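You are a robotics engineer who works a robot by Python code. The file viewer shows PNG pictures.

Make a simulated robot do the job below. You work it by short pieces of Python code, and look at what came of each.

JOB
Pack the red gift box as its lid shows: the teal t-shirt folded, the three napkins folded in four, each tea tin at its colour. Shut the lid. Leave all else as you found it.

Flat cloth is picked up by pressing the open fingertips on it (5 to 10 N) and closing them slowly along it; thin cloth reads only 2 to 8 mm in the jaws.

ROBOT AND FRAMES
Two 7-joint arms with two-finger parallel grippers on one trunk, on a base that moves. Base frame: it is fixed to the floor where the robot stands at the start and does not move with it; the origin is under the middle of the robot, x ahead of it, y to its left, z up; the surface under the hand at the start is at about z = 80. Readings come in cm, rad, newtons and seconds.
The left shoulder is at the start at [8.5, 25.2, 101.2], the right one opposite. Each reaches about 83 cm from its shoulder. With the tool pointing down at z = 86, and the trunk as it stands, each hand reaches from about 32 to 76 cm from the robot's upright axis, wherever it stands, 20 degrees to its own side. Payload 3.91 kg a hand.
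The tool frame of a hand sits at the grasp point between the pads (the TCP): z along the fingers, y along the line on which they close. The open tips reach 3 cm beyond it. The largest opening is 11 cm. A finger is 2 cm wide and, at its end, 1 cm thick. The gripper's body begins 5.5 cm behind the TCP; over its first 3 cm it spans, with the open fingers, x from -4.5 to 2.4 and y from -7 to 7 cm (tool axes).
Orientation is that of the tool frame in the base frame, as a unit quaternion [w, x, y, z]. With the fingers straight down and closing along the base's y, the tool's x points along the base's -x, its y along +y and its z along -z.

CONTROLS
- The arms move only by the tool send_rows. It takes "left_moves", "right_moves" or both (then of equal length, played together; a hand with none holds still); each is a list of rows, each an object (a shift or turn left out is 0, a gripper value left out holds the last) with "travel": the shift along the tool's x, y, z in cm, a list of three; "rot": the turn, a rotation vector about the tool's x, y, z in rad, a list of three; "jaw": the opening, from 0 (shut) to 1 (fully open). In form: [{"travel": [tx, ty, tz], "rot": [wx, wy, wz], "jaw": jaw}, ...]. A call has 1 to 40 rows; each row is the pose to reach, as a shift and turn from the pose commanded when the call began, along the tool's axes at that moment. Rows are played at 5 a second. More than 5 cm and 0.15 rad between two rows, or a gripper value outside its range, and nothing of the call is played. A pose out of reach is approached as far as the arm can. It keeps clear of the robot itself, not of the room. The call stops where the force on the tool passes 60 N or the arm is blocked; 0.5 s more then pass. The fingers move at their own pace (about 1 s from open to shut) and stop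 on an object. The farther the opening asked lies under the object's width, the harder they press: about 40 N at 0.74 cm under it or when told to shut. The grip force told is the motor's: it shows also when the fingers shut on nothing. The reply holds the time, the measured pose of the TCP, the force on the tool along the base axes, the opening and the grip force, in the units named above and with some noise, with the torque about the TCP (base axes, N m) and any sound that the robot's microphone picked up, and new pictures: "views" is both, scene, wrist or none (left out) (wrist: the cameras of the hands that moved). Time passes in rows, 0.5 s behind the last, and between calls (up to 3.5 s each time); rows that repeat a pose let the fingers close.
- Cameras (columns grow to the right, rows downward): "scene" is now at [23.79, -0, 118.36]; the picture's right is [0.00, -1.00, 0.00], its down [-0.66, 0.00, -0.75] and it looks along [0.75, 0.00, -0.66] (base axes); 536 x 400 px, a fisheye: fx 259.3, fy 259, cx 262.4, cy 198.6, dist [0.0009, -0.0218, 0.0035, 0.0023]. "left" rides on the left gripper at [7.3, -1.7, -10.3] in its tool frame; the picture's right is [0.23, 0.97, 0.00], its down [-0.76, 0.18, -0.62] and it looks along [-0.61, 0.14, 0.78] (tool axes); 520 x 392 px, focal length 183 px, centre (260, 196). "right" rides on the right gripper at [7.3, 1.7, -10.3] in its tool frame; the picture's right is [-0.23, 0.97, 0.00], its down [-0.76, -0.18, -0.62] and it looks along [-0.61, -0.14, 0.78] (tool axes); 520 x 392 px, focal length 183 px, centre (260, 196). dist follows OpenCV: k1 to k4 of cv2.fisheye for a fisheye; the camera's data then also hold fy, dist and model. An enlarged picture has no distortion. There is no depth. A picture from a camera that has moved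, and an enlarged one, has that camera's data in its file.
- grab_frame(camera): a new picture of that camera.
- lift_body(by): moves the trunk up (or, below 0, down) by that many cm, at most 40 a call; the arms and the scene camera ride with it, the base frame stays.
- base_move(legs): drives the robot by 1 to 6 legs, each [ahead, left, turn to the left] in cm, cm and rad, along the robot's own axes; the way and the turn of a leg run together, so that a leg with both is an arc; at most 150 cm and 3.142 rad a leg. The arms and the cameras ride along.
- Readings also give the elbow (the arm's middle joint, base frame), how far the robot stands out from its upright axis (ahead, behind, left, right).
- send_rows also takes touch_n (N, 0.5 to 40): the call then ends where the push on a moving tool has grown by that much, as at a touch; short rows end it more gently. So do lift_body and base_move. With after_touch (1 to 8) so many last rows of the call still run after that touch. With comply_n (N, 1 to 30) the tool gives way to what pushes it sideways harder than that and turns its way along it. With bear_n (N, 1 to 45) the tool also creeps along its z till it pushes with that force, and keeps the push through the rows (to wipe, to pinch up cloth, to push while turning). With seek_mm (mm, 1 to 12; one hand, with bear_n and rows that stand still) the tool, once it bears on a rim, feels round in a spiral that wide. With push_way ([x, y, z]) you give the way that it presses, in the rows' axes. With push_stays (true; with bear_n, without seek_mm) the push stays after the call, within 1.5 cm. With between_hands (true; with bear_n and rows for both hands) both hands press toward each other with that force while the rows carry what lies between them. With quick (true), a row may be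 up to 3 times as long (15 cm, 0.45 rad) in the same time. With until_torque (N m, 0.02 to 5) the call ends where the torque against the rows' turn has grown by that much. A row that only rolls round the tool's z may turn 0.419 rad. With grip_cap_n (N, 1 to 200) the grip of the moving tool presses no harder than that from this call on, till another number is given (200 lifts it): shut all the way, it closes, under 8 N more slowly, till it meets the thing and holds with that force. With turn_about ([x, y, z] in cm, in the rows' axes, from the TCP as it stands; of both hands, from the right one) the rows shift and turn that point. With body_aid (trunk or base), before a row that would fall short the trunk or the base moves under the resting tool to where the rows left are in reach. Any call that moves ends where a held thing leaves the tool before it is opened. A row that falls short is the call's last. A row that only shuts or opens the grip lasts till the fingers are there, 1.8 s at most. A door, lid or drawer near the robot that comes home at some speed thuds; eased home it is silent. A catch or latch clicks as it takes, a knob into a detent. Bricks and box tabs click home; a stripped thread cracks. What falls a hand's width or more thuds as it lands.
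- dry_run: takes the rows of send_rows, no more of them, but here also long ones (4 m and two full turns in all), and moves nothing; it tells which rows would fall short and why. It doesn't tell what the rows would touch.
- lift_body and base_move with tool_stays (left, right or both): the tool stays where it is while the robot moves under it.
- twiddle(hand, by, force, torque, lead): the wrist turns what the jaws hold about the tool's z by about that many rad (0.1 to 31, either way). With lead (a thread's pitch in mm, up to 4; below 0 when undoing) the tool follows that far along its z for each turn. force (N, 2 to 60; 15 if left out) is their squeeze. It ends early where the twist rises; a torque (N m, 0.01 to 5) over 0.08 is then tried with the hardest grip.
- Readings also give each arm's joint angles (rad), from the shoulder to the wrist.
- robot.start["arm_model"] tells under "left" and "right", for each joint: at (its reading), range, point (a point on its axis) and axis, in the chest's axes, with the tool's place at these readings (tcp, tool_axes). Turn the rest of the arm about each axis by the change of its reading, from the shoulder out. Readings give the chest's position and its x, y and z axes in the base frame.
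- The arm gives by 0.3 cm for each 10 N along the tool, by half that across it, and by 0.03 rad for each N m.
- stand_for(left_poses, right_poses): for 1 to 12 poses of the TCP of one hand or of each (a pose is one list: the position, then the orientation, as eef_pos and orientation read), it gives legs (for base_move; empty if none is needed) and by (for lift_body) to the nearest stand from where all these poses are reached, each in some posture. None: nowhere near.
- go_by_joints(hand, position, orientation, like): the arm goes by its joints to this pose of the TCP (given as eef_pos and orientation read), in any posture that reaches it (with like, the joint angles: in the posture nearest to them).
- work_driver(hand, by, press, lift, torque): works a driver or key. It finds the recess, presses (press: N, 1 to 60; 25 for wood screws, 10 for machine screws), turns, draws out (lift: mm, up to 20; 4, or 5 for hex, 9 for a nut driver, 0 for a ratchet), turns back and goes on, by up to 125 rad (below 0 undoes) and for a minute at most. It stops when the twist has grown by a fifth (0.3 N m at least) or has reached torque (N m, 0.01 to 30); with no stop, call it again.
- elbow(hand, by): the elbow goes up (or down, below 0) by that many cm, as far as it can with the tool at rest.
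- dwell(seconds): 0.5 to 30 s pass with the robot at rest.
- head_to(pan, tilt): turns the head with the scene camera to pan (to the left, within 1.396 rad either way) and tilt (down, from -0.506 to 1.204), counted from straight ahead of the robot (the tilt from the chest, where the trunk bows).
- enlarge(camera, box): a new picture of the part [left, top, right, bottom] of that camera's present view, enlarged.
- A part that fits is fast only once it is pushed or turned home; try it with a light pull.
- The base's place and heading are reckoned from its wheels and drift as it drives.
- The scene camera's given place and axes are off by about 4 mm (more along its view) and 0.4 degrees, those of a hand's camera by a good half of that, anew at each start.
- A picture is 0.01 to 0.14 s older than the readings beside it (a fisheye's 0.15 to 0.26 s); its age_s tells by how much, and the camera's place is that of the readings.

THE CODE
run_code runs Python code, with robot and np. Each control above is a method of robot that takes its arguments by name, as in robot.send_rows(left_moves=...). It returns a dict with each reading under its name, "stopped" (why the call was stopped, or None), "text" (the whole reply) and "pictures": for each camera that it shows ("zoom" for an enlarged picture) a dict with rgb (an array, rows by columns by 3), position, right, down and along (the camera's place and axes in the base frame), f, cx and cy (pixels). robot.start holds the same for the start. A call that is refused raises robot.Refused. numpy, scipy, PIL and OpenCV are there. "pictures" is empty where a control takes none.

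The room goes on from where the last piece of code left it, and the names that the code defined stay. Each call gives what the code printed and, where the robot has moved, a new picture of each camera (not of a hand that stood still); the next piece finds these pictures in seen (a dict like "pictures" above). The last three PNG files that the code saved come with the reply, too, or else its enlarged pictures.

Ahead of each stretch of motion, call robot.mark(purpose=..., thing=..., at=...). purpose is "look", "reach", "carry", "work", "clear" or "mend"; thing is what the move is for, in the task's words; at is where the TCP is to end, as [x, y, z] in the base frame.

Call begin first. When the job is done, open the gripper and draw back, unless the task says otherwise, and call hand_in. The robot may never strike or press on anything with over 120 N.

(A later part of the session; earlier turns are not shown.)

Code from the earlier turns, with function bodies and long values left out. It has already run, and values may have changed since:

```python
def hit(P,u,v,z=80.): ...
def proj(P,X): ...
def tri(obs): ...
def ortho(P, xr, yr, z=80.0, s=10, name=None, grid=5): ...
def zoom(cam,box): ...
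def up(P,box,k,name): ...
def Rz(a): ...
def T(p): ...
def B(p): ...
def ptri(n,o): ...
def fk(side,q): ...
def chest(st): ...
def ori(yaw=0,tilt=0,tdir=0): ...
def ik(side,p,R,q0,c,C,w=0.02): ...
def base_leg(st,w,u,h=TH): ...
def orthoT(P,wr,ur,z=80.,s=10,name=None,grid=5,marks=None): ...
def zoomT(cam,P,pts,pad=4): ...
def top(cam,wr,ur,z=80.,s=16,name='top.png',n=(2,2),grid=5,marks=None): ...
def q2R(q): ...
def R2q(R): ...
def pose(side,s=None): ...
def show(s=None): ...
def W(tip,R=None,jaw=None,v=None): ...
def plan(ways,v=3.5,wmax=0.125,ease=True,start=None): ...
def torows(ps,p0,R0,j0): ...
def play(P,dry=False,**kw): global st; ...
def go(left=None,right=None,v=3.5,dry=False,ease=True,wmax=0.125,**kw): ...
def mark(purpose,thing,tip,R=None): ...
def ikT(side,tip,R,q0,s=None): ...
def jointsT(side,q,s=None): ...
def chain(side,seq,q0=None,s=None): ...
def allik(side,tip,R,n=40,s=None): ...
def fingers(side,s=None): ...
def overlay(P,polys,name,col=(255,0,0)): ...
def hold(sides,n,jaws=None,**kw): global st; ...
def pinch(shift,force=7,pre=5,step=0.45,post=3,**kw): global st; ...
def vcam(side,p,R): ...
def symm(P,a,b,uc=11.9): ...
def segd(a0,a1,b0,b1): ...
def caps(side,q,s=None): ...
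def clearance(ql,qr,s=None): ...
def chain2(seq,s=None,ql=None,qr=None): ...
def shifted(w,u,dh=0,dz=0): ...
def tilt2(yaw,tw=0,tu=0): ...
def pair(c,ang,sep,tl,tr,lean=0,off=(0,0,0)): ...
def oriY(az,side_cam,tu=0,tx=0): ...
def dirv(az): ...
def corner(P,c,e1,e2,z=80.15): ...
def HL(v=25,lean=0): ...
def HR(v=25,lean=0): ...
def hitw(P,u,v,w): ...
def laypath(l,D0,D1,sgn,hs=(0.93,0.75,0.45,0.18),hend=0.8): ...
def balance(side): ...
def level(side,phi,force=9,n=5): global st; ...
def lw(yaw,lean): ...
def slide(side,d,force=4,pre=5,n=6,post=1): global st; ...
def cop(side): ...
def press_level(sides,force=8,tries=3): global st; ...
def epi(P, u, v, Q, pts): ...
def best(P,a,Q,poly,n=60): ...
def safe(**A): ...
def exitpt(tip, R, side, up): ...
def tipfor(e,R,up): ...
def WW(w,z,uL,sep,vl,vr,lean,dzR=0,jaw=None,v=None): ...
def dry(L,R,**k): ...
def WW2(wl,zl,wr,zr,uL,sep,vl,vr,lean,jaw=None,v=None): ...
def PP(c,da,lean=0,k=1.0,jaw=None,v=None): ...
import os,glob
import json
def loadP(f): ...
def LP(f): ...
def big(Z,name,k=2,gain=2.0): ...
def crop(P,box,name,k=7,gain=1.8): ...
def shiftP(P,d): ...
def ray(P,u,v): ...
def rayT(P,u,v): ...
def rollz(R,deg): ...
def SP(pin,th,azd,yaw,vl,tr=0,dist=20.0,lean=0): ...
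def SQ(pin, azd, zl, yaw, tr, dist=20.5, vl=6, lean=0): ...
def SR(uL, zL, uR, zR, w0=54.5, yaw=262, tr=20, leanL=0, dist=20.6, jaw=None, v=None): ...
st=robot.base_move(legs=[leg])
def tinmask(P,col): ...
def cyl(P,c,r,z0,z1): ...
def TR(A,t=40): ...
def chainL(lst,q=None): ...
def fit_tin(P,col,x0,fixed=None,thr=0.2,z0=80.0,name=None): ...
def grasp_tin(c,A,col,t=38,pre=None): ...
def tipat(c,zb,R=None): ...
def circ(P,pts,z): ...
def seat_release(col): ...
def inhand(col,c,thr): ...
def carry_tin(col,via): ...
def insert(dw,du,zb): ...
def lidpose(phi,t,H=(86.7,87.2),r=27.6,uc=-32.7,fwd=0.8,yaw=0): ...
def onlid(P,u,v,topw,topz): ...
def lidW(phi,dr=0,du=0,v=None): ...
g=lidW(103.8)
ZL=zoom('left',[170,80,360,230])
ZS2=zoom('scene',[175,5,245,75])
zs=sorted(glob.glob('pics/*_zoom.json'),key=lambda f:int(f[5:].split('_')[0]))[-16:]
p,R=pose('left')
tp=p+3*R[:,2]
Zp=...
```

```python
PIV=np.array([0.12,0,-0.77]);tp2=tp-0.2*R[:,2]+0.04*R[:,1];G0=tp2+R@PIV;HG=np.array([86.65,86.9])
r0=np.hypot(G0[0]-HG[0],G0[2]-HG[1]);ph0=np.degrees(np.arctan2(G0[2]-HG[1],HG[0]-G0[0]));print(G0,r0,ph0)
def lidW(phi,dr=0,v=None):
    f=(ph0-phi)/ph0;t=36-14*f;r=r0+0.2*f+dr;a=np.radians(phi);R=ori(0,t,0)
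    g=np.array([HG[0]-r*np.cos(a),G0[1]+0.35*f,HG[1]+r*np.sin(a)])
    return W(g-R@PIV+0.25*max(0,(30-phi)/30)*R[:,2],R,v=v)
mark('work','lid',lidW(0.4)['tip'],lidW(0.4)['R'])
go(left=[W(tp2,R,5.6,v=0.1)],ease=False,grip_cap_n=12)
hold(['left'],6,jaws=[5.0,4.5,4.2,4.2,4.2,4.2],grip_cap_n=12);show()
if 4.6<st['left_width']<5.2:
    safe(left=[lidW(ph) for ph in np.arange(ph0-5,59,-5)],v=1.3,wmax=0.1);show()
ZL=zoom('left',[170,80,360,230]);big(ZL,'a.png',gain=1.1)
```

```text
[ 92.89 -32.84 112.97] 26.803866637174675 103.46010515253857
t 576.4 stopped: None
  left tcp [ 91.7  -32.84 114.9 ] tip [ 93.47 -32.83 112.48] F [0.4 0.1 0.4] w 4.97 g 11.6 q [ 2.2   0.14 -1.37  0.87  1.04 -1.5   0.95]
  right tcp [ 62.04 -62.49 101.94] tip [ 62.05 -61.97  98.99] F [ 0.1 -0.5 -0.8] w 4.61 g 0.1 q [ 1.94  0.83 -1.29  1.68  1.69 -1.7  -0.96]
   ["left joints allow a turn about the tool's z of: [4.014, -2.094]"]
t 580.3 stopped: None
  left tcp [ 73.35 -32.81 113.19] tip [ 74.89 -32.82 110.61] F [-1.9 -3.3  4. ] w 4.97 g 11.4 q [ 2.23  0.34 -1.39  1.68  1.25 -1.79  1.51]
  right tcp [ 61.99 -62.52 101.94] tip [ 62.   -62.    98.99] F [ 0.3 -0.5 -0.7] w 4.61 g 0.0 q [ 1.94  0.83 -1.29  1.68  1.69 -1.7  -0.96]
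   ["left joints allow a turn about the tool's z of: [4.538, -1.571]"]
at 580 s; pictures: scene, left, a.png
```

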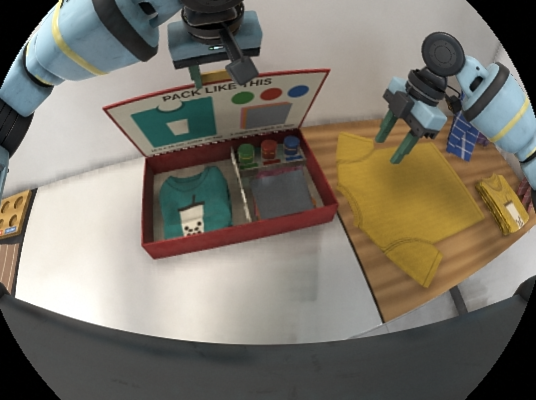

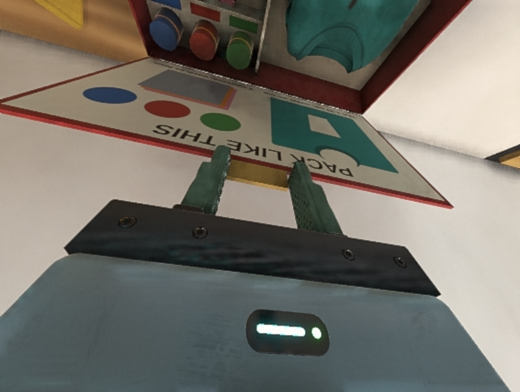

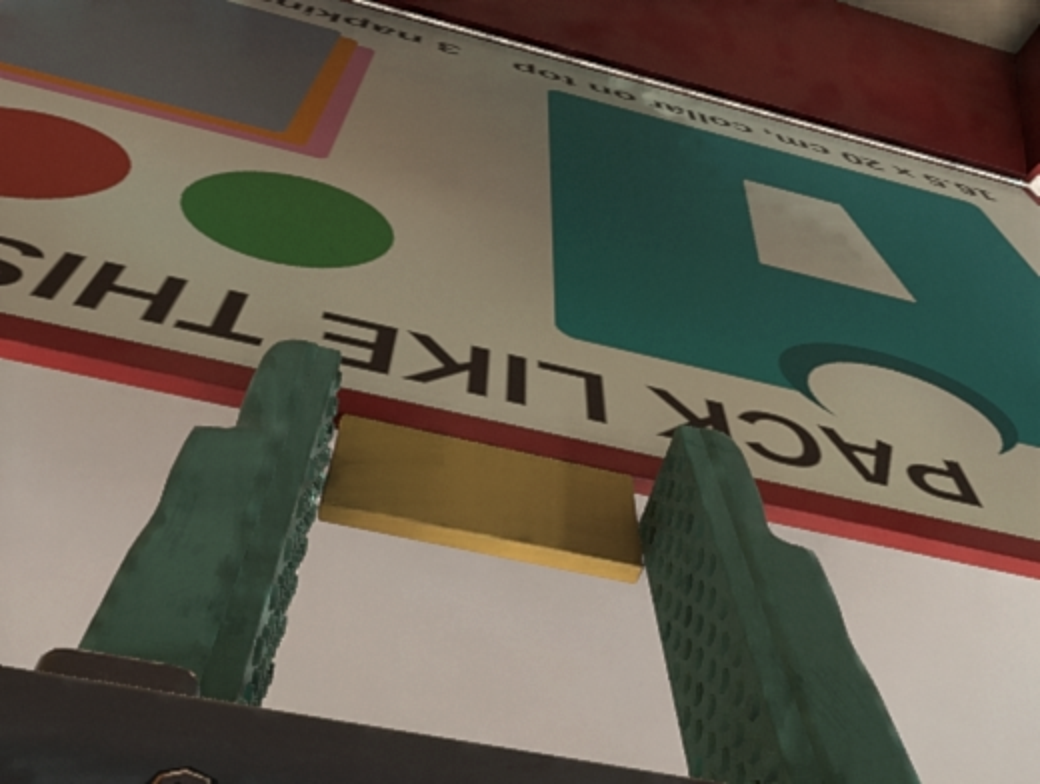

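```python
def tabpos(Z,pts):
    p,R=pose('left');tp=p+3*R[:,2]
    for nm,uv,y in pts:
        o,d=rayT(Z,uv[0]/2,uv[1]/2);o=R.T@(o-tp);d=R.T@d;print(nm,(o+d*(y-o[1])/d[1]).round(2))
tabpos(ZL,[('tl',(640,565),2.48),('bl',(633,478),2.48),('tlback',(637,582),2.48)])
p,R=pose('left');tp=p+3*R[:,2]
for nm,X in[('pad corner +x',[0.85,2.48,0]),('pad corner -x',[-0.85,2.48,0]),('pad -x, -2',[-0.9,2.48,-2]),('pivot',[0.12,2.48,-0.77])]: print(nm,(proj(ZL,B(tp+R@np.array(X))[None])[0]*2).round())
```

```text
tl [-0.57  2.48 -1.33]
bl [-0.2   2.48  0.67]
tlback [-0.78  2.48 -1.5 ]
pad corner +x [659. 443.]
pad corner -x [625. 531.]
pad -x, -2 [638. 608.]
pivot [650. 509.]
at 580 s; pictures: none, as the robot has not moved
```

```python
show()
Z=zoom('left',[170,80,360,230]); big(Z,'z1.png',2)
r=robot.grab_frame(camera='scene')
from PIL import Image
Image.fromarray(r['pictures']['scene']['rgb']).resize((1072,800)).save('sc.png')
```

```text
t 580.3 stopped: None
  left tcp [ 73.35 -32.81 113.19] tip [ 74.89 -32.82 110.61] F [-1.9 -3.3  4. ] w 4.97 g 11.4 q [ 2.23  0.34 -1.39  1.68  1.25 -1.79  1.51]
  right tcp [ 61.99 -62.52 101.94] tip [ 62.   -62.    98.99] F [ 0.3 -0.5 -0.7] w 4.61 g 0.0 q [ 1.94  0.83 -1.29  1.68  1.69 -1.7  -0.96]
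   ["left joints allow a turn about the tool's z of: [4.538, -1.571]"]
at 580 s; pictures: z1.png, sc.png
```

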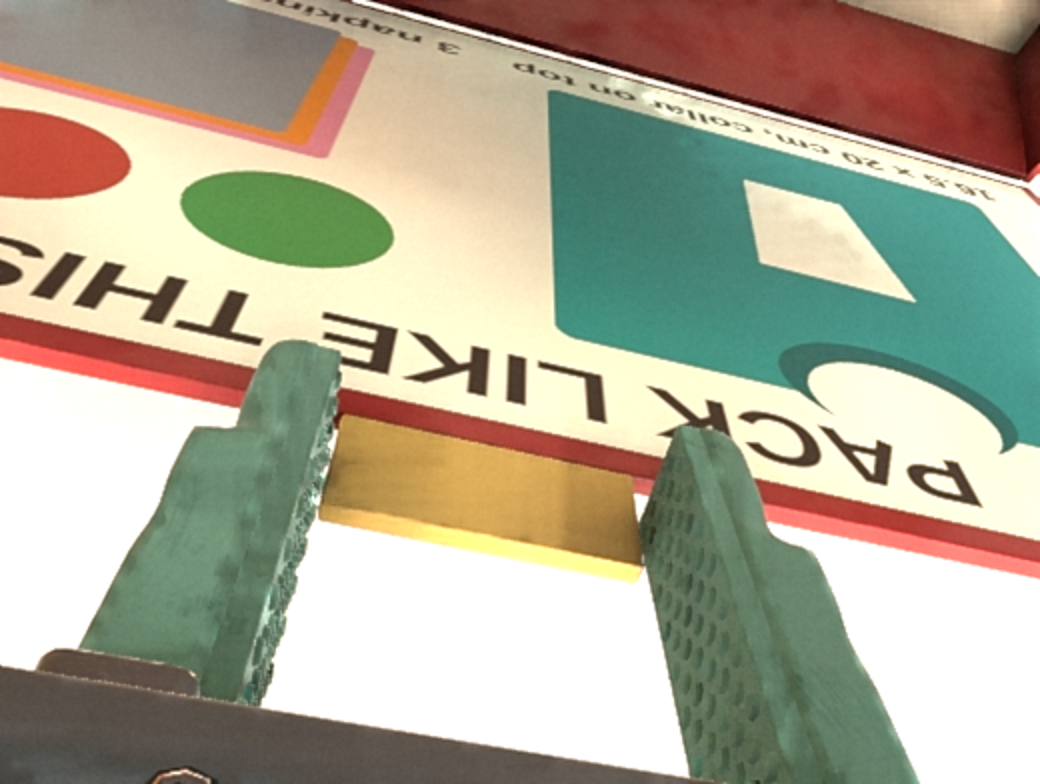

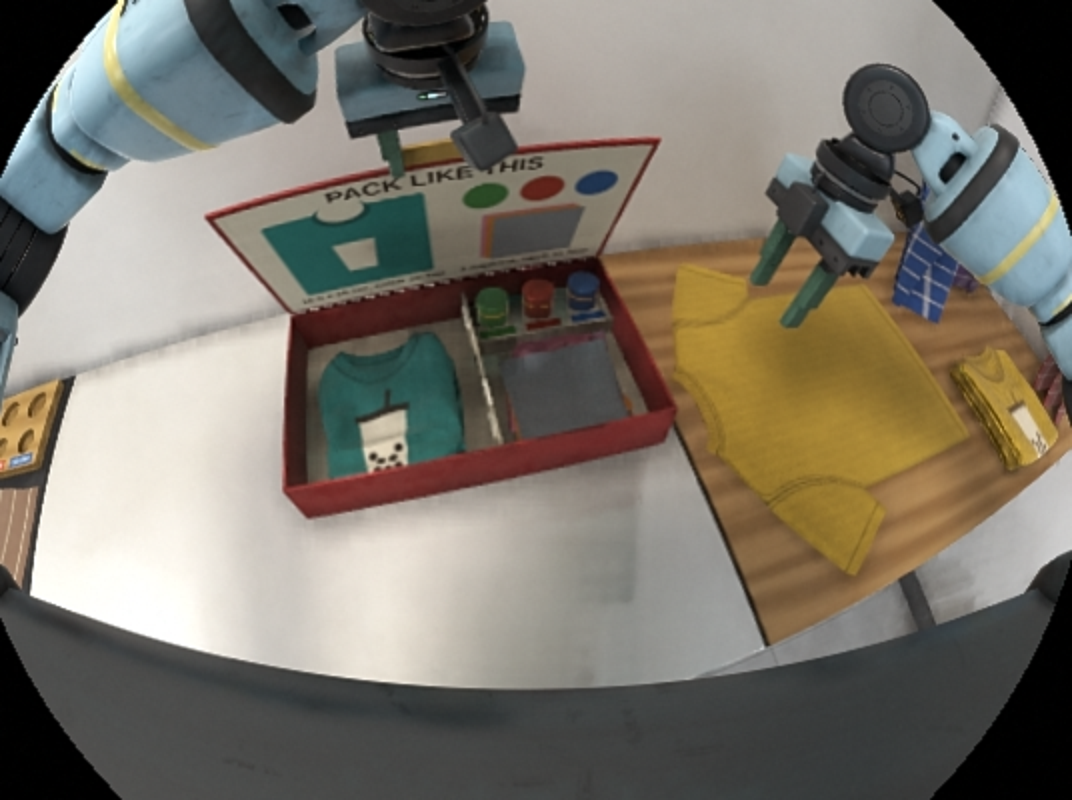

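```python
p,R=pose('left'); tp=p+3*R[:,2]
PIV2=np.array([-0.4,0,-0.7])
g=tp+R@PIV2
r2=np.hypot(HG[0]-g[0],g[2]-HG[1]); a2=np.degrees(np.arctan2(g[2]-HG[1],HG[0]-g[0])); t2=np.degrees(np.arctan2(R[0,2],-R[2,2])); u2=g[1]
print(tp,g,r2,a2,t2)
def lid2(phi,dr=0,v=None):
    f=(a2-phi)/a2;t=t2+(22-t2)*f;k=min(1,f*4);r=r2+0.08*k+dr;a=np.radians(phi);R=ori(0,t,0)
    g=np.array([HG[0]-r*np.cos(a),u2-0.08*k,HG[1]+r*np.sin(a)])
    return W(g-R@PIV2,R,v=v)
for ph in (a2,50,40,30,15,5,0):
    w=lid2(ph); w0=lidW(ph); print(ph,w,'\n   old',w0) if ph in (30,0) else None
e=lid2(30)
mark('work','lid of the red gift box',e[0] if not isinstance(e,dict) else e['tip'],ori(0,26,0))
ok=safe(left=[lid2(ph) for ph in np.linspace(a2,30,9)[1:]],v=1.3,wmax=0.1)
show()
Z=zoom('left',[170,80,360,230]); big(Z,'z1.png',2)
```

```text
[ 74.89 -32.82 110.61] [ 74.87 -32.82 111.42] 27.198974434946503 64.33961758337688 30.698261581035897
30 {'tip': array([ 62.97, -32.9 ,  99.73]), 'R': array([[-0.9 ,  0.  ,  0.44],
       [ 0.  ,  1.  ,  0.  ],
       [-0.44,  0.  , -0.9 ]]), 'jaw': None, 'v': None} 
   old {'tip': array([ 63.76, -32.59,  99.73]), 'R': array([[-0.9 ,  0.  ,  0.44],
       [ 0.  ,  1.  ,  0.  ],
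       [-0.44,  0.  , -0.9 ]]), 'jaw': None, 'v': None}
0 {'tip': array([ 59.26, -32.9 ,  86.1 ]), 'R': array([[-0.93,  0.  ,  0.37],
       [ 0.  ,  1.  ,  0.  ],
       [-0.37,  0.  , -0.93]]), 'jaw': None, 'v': None} 
   old {'tip': array([ 60.14, -32.49,  86.  ]), 'R': array([[-0.93,  0.  ,  0.37],
       [ 0.  ,  1.  ,  0.  ],
       [-0.37,  0.  , -0.93]]), 'jaw': None, 'v': None}
t 583.7 stopped: None
  left tcp [ 61.76 -32.77 102.3 ] tip [ 63.07 -32.76  99.6 ] F [-1.6  2.7  0.5] w 4.97 g 11.2 q [ 2.18  0.32 -1.58  2.05  1.31 -1.72  1.96]
  right tcp [ 62.   -62.44 101.99] tip [ 62.01 -61.92  99.04] F [ 0.  -0.7 -0.7] w 4.61 g 0.0 q [ 1.94  0.83 -1.29  1.68  1.69 -1.7  -0.96]
   ["left joints allow a turn about the tool's z of: [4.887, -1.047]"]
at 584 s; pictures: scene, left, z1.png
```

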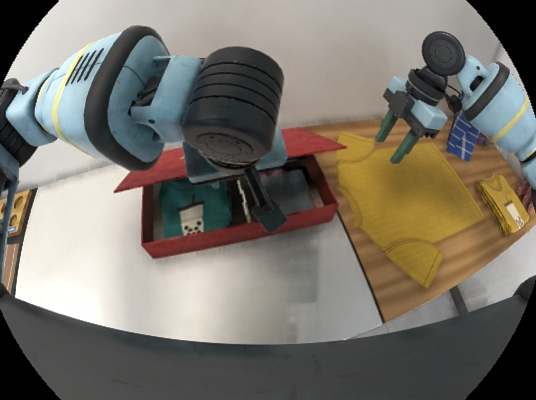

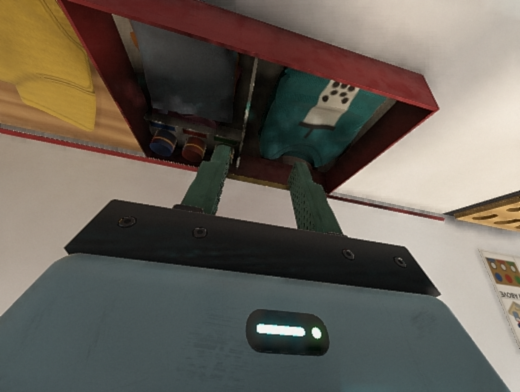

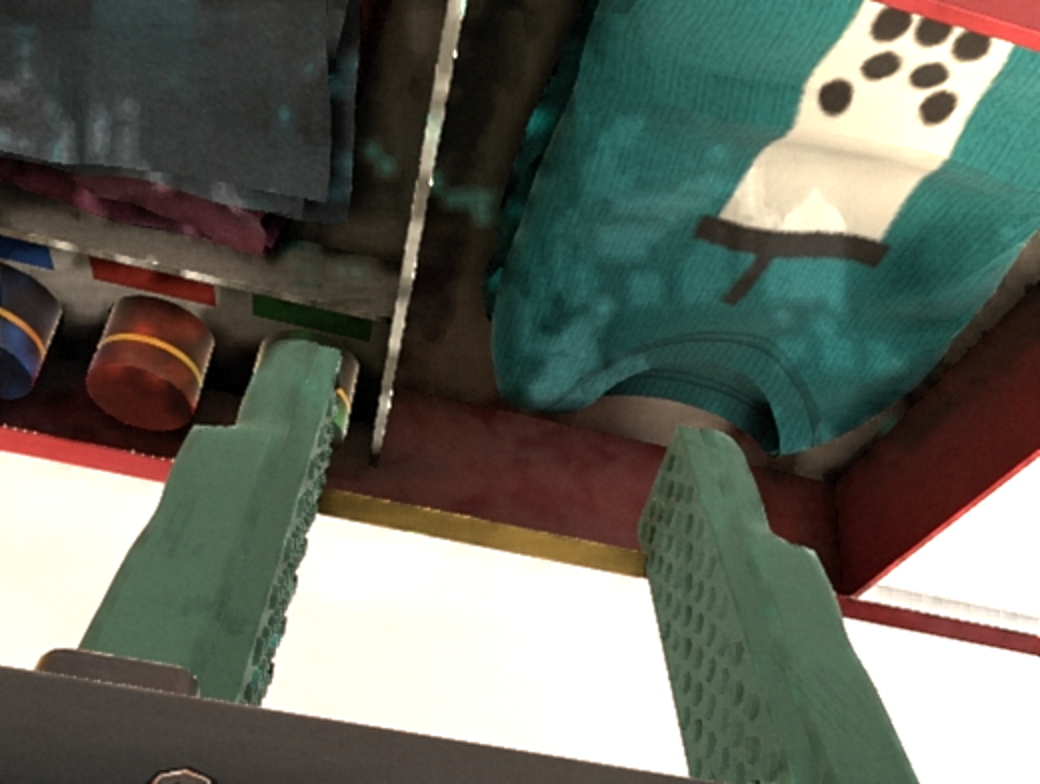

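```python
tabpos(Z,[('R tip top',(648,576),2.5),('R tip bot',(643,549),2.5),('L top',(318,513),-2.5),('L bot',(324,489),-2.5),('pad R far corner',(638,522),2.5),('pad R near corner',(678,432),2.5),('pad R far edge',(690,770),2.5)])
Zs=zoom('left',[250,150,330,210]); big(Zs,'z2.png',2)
```

```text
R tip top [-0.4   2.5  -1.89]
R tip bot [-0.38  2.5  -1.22]
L top [-1.32 -2.5  -0.55]
L bot [-1.27 -2.5   0.1 ]
pad R far corner [-0.36  2.5  -0.51]
pad R near corner [ 1.41  2.5  -0.71]
pad R far edge [-0.39  2.5  -5.72]
at 584 s; pictures: z2.png
```

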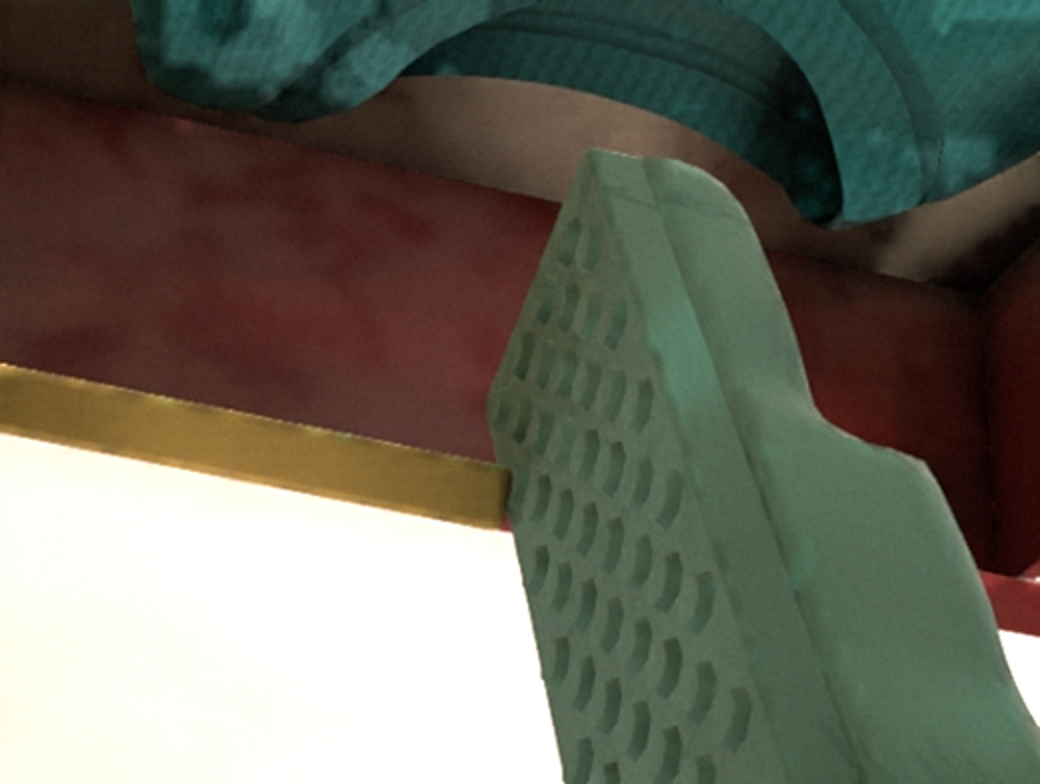

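```python
P=seen['left']
for uv in [(250,22),(330,50),(400,73),(150,5)]:
    pass
p,R=pose('left'); tp=p+3*R[:,2]
# lid plane check: the ray along the tab towards the hinge
o,d=rayT(Z,480/2,532/2); print('cam',o,'ray at hinge w',o+d*(HG[0]-o[0])/d[0])
PIV3=np.array([-0.7,0,-1.2]); g=tp+R@PIV3
r3=np.hypot(HG[0]-g[0],g[2]-HG[1]); a3=np.degrees(np.arctan2(g[2]-HG[1],HG[0]-g[0])); t3=np.degrees(np.arctan2(R[0,2],-R[2,2])); u3=g[1]
print(tp,g,r3,a3,t3)
def lid3(phi,dr=0,v=None):
    f=(a3-phi)/a3;t=t3+(22-t3)*f;r=r3-0.8*min(1,f/0.5)+dr;a=np.radians(phi);R=ori(0,t,0)
    g=np.array([HG[0]-r*np.cos(a),-32.78,HG[1]+r*np.sin(a)])
    return W(g-R@PIV3,R,v=v)
mark('work','lid of the red gift box',lid3(14)['tip'],lid3(14)['R'])
ok=safe(left=[lid3(ph) for ph in np.linspace(a3,14,6)[1:]],v=1.1,wmax=0.1)
show()
Z=zoom('left',[170,80,360,230]); big(Z,'z1.png',2)
Zs=zoom('left',[250,150,330,210]); big(Zs,'z2.png',2)
```

```text
cam [ 50.63 -34.46 108.34] ray at hinge w [ 86.65 -29.63  87.1 ]
[ 63.07 -32.76  99.6 ] [ 63.17 -32.77 100.99] 27.379845014274014 30.9613381500336 25.870408733661773
t 586.1 stopped: None
  left tcp [ 59.46 -32.88  94.62] tip [ 60.66 -32.89  91.87] F [-2.6  0.8  0.6] w 4.97 g 11.9 q [ 2.05  0.3  -1.69  2.1   1.18 -1.66  2.07]
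  right tcp [ 62.   -62.48 101.97] tip [ 62.01 -61.96  99.02] F [ 0.2 -0.7 -0.7] w 4.61 g 0.0 q [ 1.94  0.83 -1.29  1.68  1.69 -1.7  -0.96]
   ["left joints allow a turn about the tool's z of: [5.236, -1.047]"]
at 586 s; pictures: scene, left, z1.png, z2.png
```

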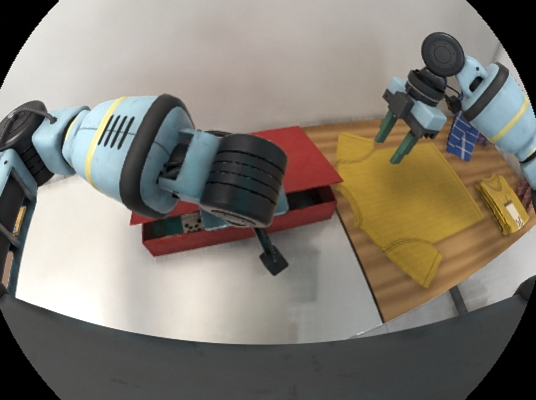

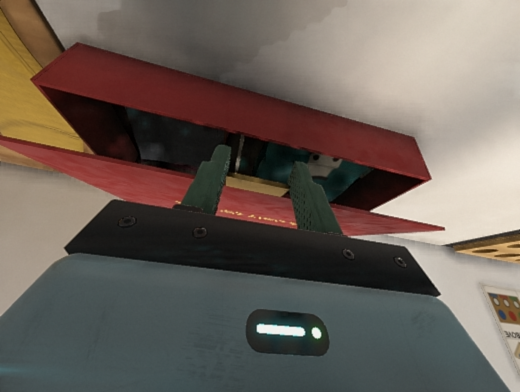

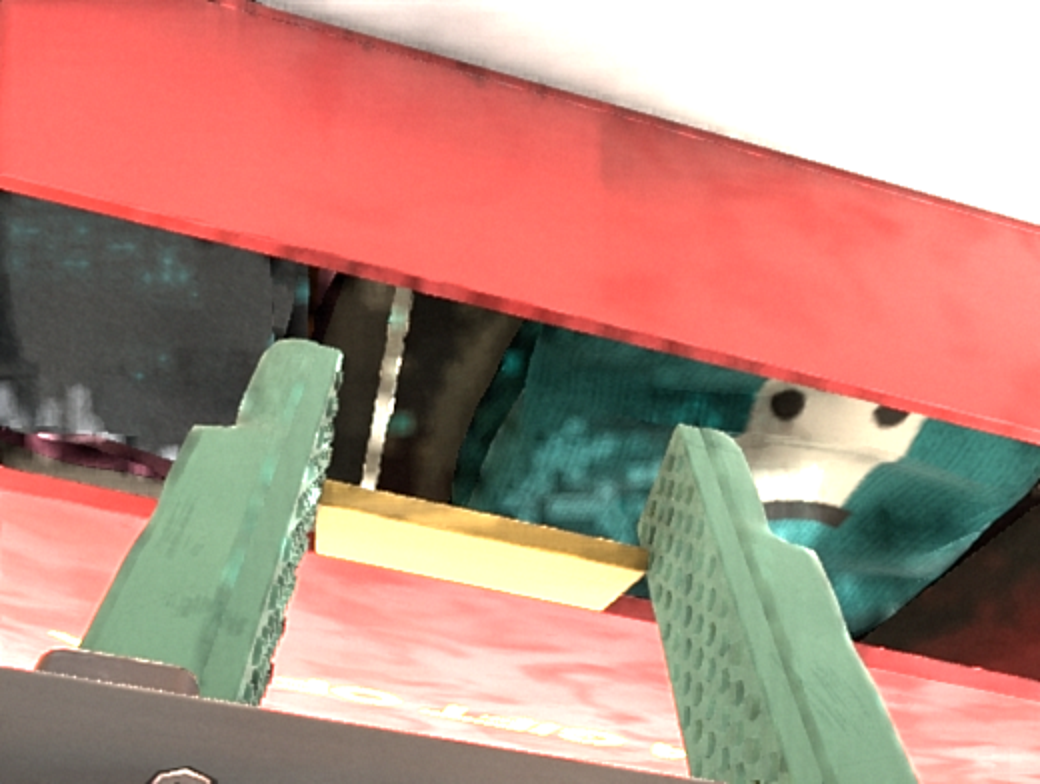

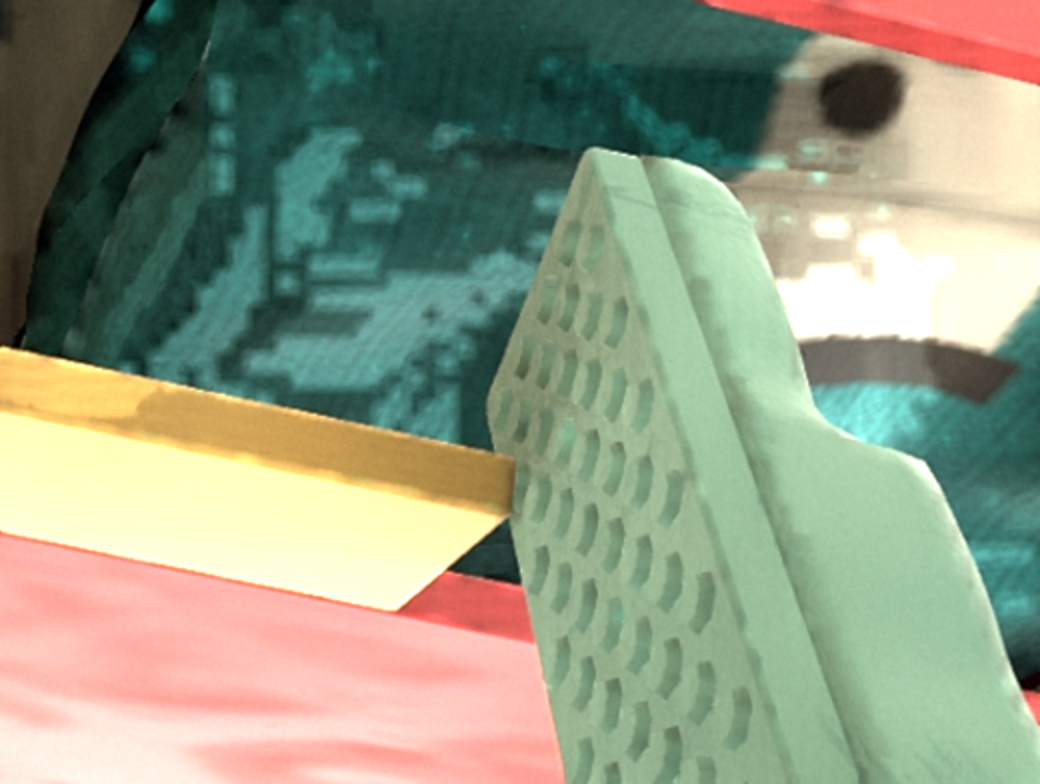

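```python
P=seen['left']
for nm,uv,z in [('bot R',(79,42),80),('bot L',(415,137),80),('top R',(31,79),86.9),('top L',(431,179),86.9)]:
    o,d=rayT(P,*uv); print(nm,(o+d*(z-o[2])/d[2]).round(2))
for nm,uv,z in [('bot',(260,2),80),('bot',(1038,226),80),('top',(2,176),86.9),('top',(1038,425),86.9)]:
    o,d=rayT(Z,uv[0]/2,uv[1]/2); print(nm,(o+d*(z-o[2])/d[2]).round(2))
p,R=pose('left'); tp=p+3*R[:,2]; print('tab tip',tp+R@np.array([-0.8,0,-1.1]))
tabpos(Z,[('R tip top',(647,568),2.75),('R tip bot',(647,547),2.75),('R base top',(603,611),2.75)])
```

```text
bot R [ 61.85 -53.    80.  ]
bot L [ 62.2  -11.74  80.  ]
top R [ 61.78 -53.1   86.9 ]
top L [ 62.34 -11.83  86.9 ]
bot [ 61.95 -39.01  80.  ]
bot [ 62.22 -19.59  80.  ]
top [ 62.05 -42.2   86.9 ]
top [ 62.08 -21.06  86.9 ]
tab tip [ 60.95 -32.88  93.2 ]
R tip top [-0.85  2.75 -0.99]
R tip bot [-0.7   2.75 -0.61]
R base top [-2.81  2.75  0.29]
at 586 s; pictures: none, as the robot has not moved
```

```python
HG4=(87.5,86.9)
p,R=pose('left'); tp=p+3*R[:,2]
PIV4=np.array([-0.78,0,-1.0]); g=tp+R@PIV4
r4=np.hypot(HG4[0]-g[0],g[2]-HG4[1]); a4=np.degrees(np.arctan2(g[2]-HG4[1],HG4[0]-g[0])); t4=np.degrees(np.arctan2(R[0,2],-R[2,2])); u4=g[1]
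print(g,r4,a4,t4)
def lid4(phi,v=None):
    f=(a4-phi)/a4;r=r4+0.1*min(1,f*3);a=np.radians(phi);R=ori(0,t4,0)
    g=np.array([HG4[0]-r*np.cos(a),u4,HG4[1]+r*np.sin(a)])
    return W(g-R@PIV4,R,v=v)
mark('work','lid of the red gift box',lid4(0)['tip'],lid4(0)['R'])
ok=safe(left=[lid4(10),lid4(7),lid4(4),lid4(2,v=0.3),lid4(-0.6,v=0.2)],v=0.5,wmax=0.1,touch_n=3.5)
show(); print(st['text'])
Z=zoom('left',[170,80,360,230]); big(Z,'z1.png',2)
```

```text
[ 60.98 -32.88  93.1 ] 27.237898383962765 13.14737868984058 23.444812164091992
STOPPED stopped in row 21 (left hand): the force on the tool changed by as much as was asked; the commanded pose now lies on the row's line, as far along as the tool got
t 590.7 stopped: stopped in row 21 (left hand): the force on the tool changed by as much as was asked; the commanded pose now lies on the row's line, as far along as the tool got
  left tcp [ 58.76 -32.85  88.47] tip [ 59.97 -32.86  85.73] F [0.1 0.9 0.3] w 4.97 g 11.3 q [ 1.95  0.27 -1.8   2.08  1.03 -1.6   2.12]
  right tcp [ 62.02 -62.47 101.96] tip [ 62.03 -61.95  99.01] F [ 0.1 -0.7 -0.6] w 4.61 g 0.0 q [ 1.94  0.83 -1.29  1.68  1.69 -1.7  -0.96]
   ["left joints allow a turn about the tool's z of: [5.411, -1.222]", "stopped in row 21 (left hand): the force on the tool changed by as much as was asked; the commanded pose now lies on the row's line, as far along as the tool got"]
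clock: 590.7
left_eef_pos: [44.69, -50.34, 88.47]
left_orientation: [0.204, 0.162, 0.965, -0.036]
left_force: [0.4, 0.8, 0.3]
left_wrist_torque: [-0.1, 0.01, -0.12]
left_width: 4.97
left_grip_force: 11.3
left_joint angles: [1.946, 0.274, -1.798, 2.079, 1.028, -1.602, 2.119]
left_elbow: [58.2, -25.7, 111.9]
right_eef_pos: [38.03, -79.39, 101.96]
right_orientation: [0.072, -0.577, 0.812, 0.049]
right_force: [-0.1, -0.7, -0.6]
right_wrist_torque: [0.08, -0.03, 0.02]
right_width: 4.61
right_grip_force: 0.0
right_joint angles: [1.937, 0.831, -1.288, 1.681, 1.686, -1.698, -0.965]
right_elbow: [7.1, -86.91, 113.79]
left joints allow a turn about the tool's z of: [5.411, -1.222]
trunk travel left (down, up): [-41.2, 10.3]
robot x, y, heading: [8.74, -29.95, -0.597]
stands out: [59.0, 29.0, 38.0, 55.0]
chest position: [12.02, -32.43, 115.77]
chest axes: [[0.7477, -0.5042, -0.4322], [0.5591, 0.8291, 0.0], [0.3584, -0.2416, 0.9018]]
head pan, tilt: [-0.002, 0.949]
stopped in row 21 (left hand): the force on the tool changed by as much as was asked; the commanded pose now lies on the row's line, as far along as the tool got
at 591 s; pictures: scene, left, z1.png
```

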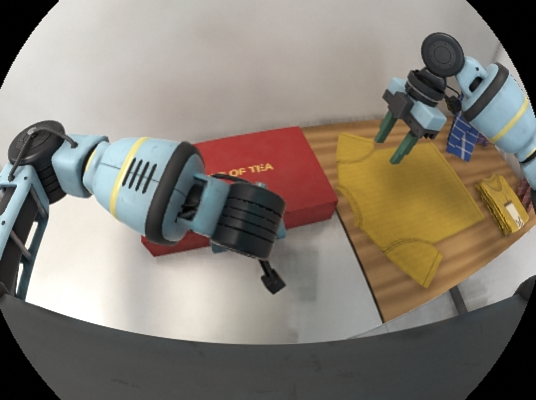

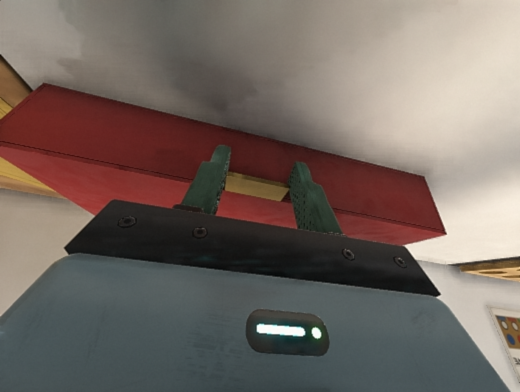

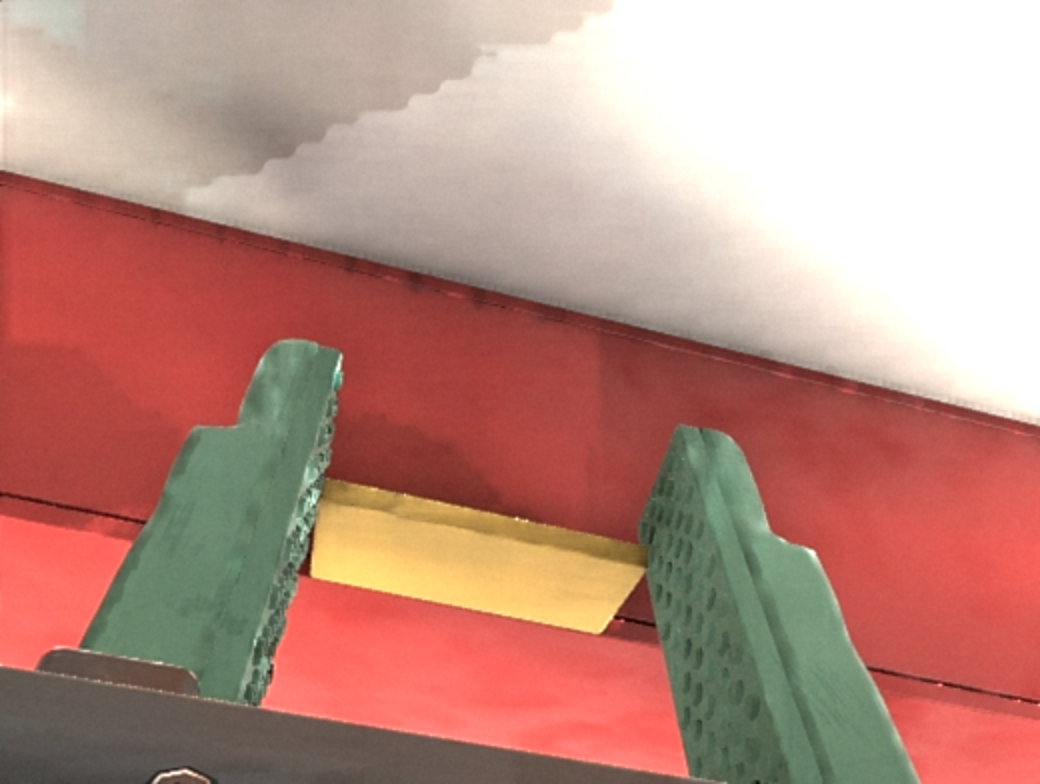

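```python
p,R=pose('left'); tp=p+3*R[:,2]
end=np.array([52,-14,101.]); Re=ori(0,15,0)
mark('clear','lid of the red gift box',end,Re)
way=[W(tp+np.array([-1.5,0,1.0]),R,jaw=8,v=1.0),W(tp+np.array([-5,3,7]),R,jaw=9),W(end,Re,jaw=9)]
hold(['left'],2,jaws=[6.5,7.0])
ok=safe(left=way,v=3.0,wmax=0.1)
show()
Z=zoom('scene',[120,100,380,290]); big(Z,'z1.png',2)
```

```text
left hand would fall short: row 10, 11, 12, 13 (row 10: joint 4 at its end (1 is at the shoulder); short by 2.6 cm and 0.017 rad; the last pose is in reach with the trunk moved by -35.0 cm; with body_aid the robot looks for a place from which the rows are in reach)
t 591.7 stopped: None
  left tcp [ 58.75 -32.85  88.47] tip [ 59.96 -32.86  85.73] F [0.1 0.3 0.1] w 6.98 g 0.0 q [ 1.95  0.27 -1.8   2.08  1.03 -1.6   2.12]
  right tcp [ 62.03 -62.48 101.97] tip [ 62.04 -61.96  99.02] F [ 0.1 -0.7 -0.5] w 4.61 g 0.1 q [ 1.94  0.83 -1.29  1.68  1.69 -1.7  -0.96]
   ["left joints allow a turn about the tool's z of: [5.411, -1.222]"]
at 592 s; pictures: scene, left, z1.png
```

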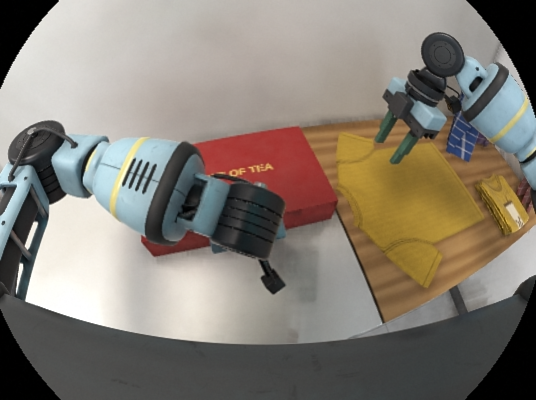

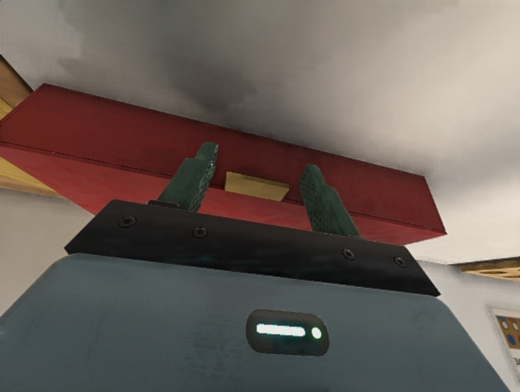

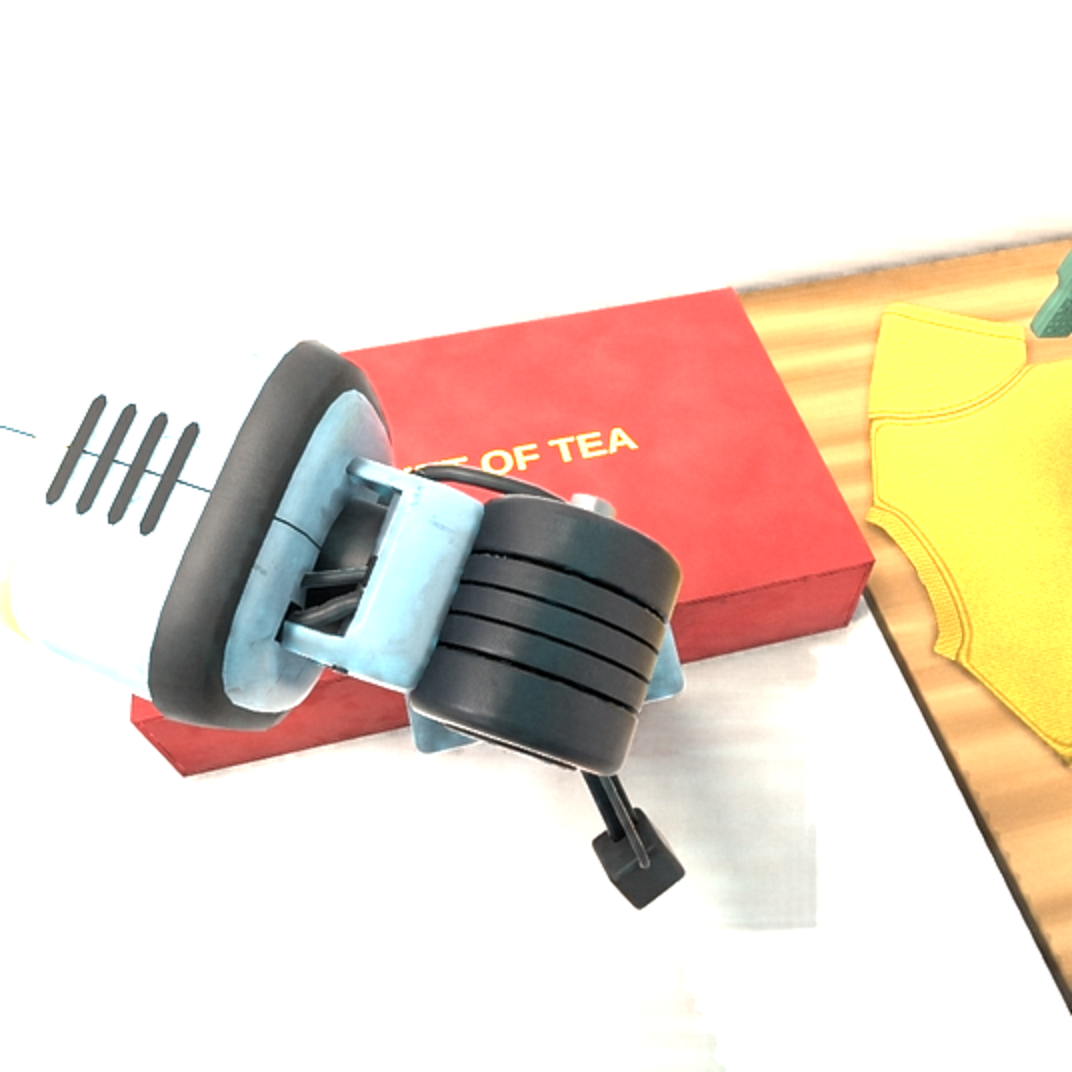

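```python
p,R=pose('left'); tp=p+3*R[:,2]
for end,tl in [([58,-12,102.],15),([60,-10,102.],15),([62,-8,102.],15),([60,-25,102.],20)]:
    end=np.array(end); Re=ori(0,tl,0)
    way=[W(tp+np.array([-1.0,0,2.0]),R,jaw=8,v=1.5),W(tp+np.array([-2,3,8]),R,jaw=9),W(end,Re,jaw=9)]
    mark('clear','lid of the red gift box',end,Re)
    if safe(left=way,v=3.0,wmax=0.1): break
show()
Z=zoom('scene',[120,100,380,290]); Image.fromarray(Z['rgb']).resize((Z['rgb'].shape[1]*2,Z['rgb'].shape[0]*2),Image.LANCZOS).save('z1.png')
Image.fromarray(robot.start['pictures']['scene']['rgb']).resize((1072,800)).save('start.png')
```

```text
t 594.9 stopped: None
  left tcp [ 57.36 -12.11 105.05] tip [ 58.11 -12.09 102.15] F [-0.2  0.6  0.3] w 9.04 g 0.0 q [ 2.2   1.02 -1.4   2.51  1.64 -1.74  1.74]
  right tcp [ 62.02 -62.48 101.96] tip [ 62.03 -61.96  99.01] F [ 0.1 -0.6 -0.6] w 4.61 g 0.1 q [ 1.94  0.83 -1.29  1.68  1.69 -1.7  -0.96]
   ["left joints allow a turn about the tool's z of: [4.712, -1.222]"]
at 595 s; pictures: scene, left, z1.png, start.png
```

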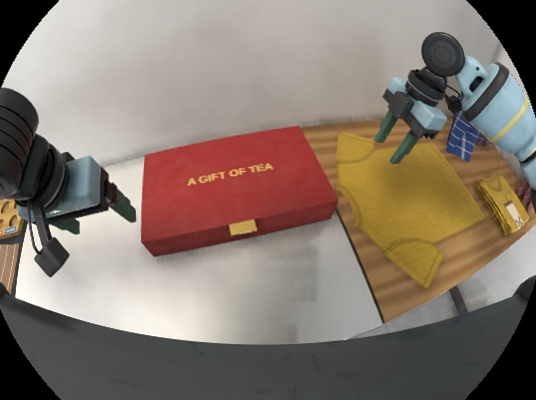

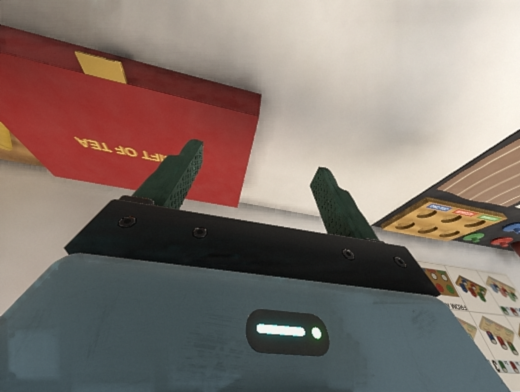

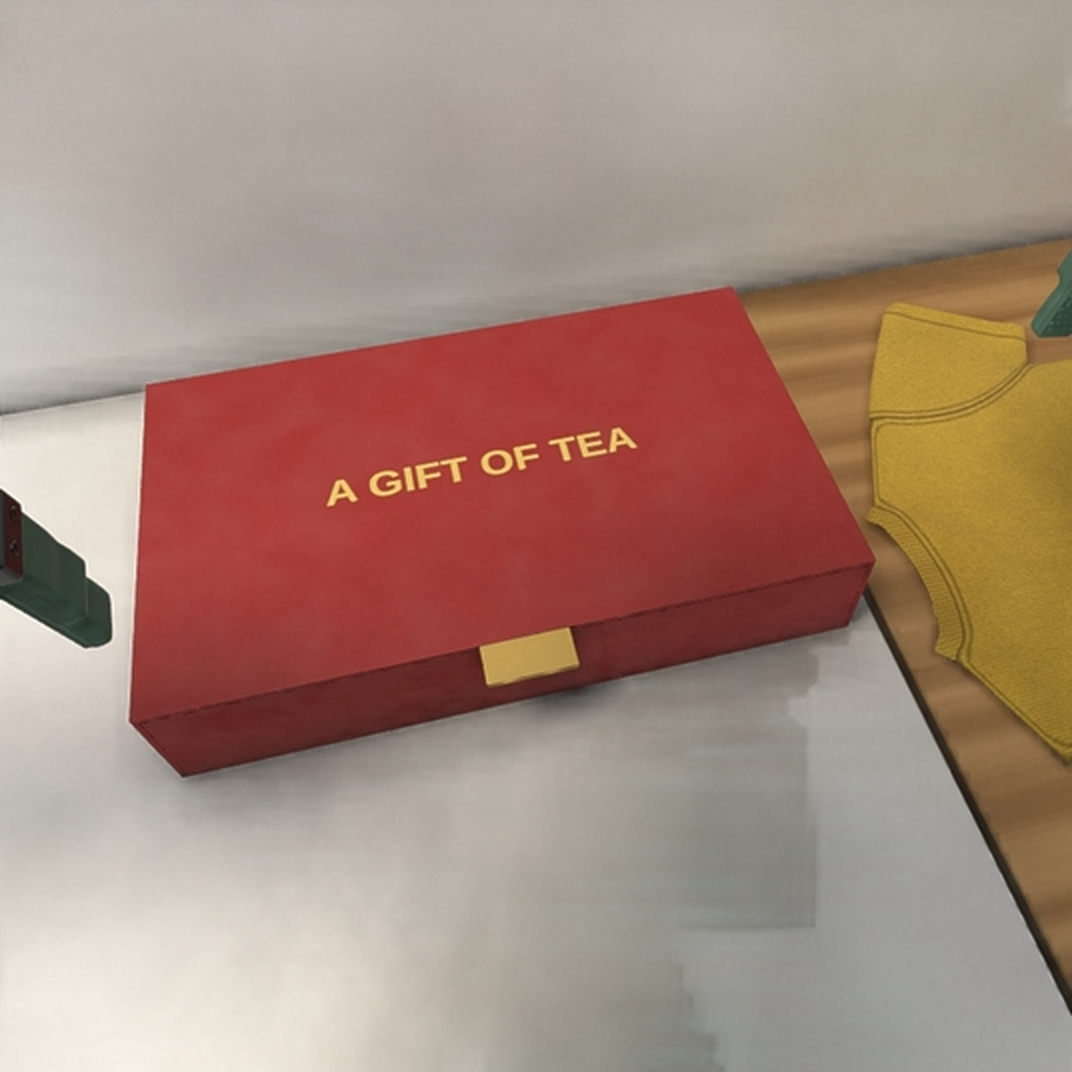

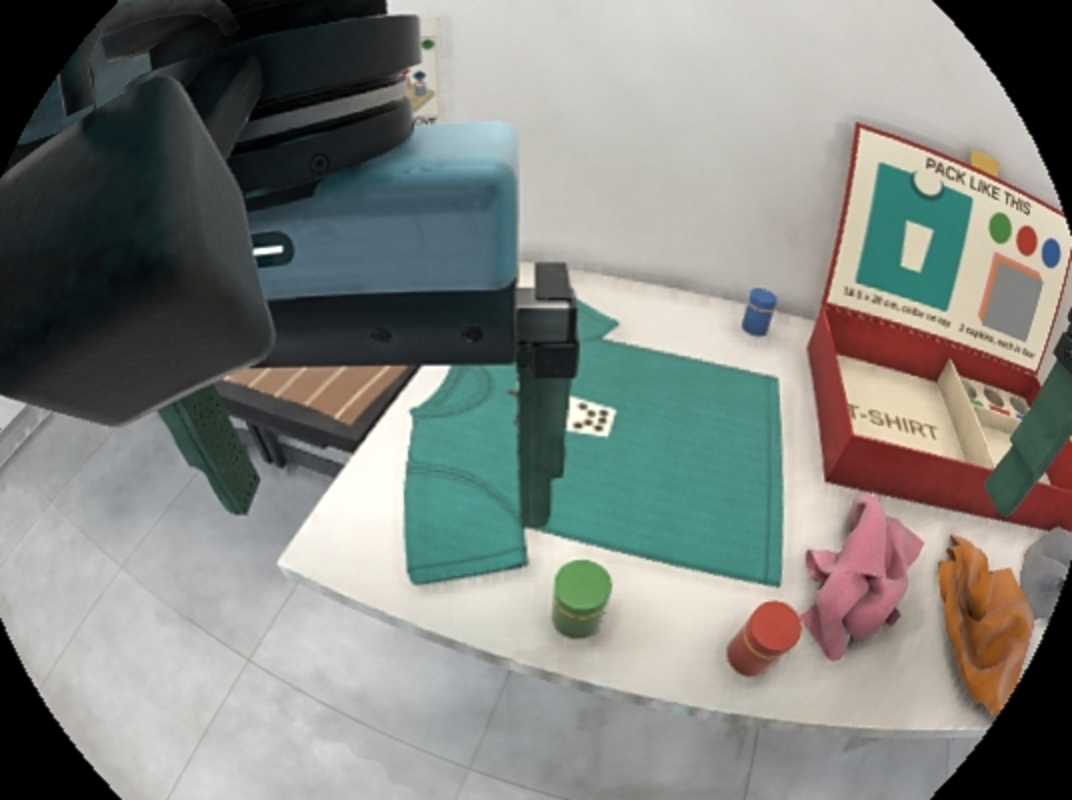

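```python
S=robot.start['pictures']['scene']
def hz(P,u,v,z):
    o,d=rayT(P,u,v); return (o+d*(z-o[2])/d[2]).round(1)
print('start: near-left foot',hz(S,413,240.5,80),' far-left rim',hz(S,412.5,152,86.9))
print('now:   near-left foot',hz(Z,183/2,775/2,80),' near-right foot',hz(Z,850/2,625/2,80),' far-left top',hz(Z,147/2,384/2,87.3))
```

```text
start: near-left foot [ 61.3 -12.4  80. ]  far-left rim [ 87.8 -13.   86.9]
now:   near-left foot [ 61.7 -12.1  80. ]  near-right foot [ 61.1 -54.   80. ]  far-left top [ 87.3 -12.4  87.3]
at 595 s; pictures: none, as the robot has not moved
```

Request:
hand_in()

```text
Handed in.
```

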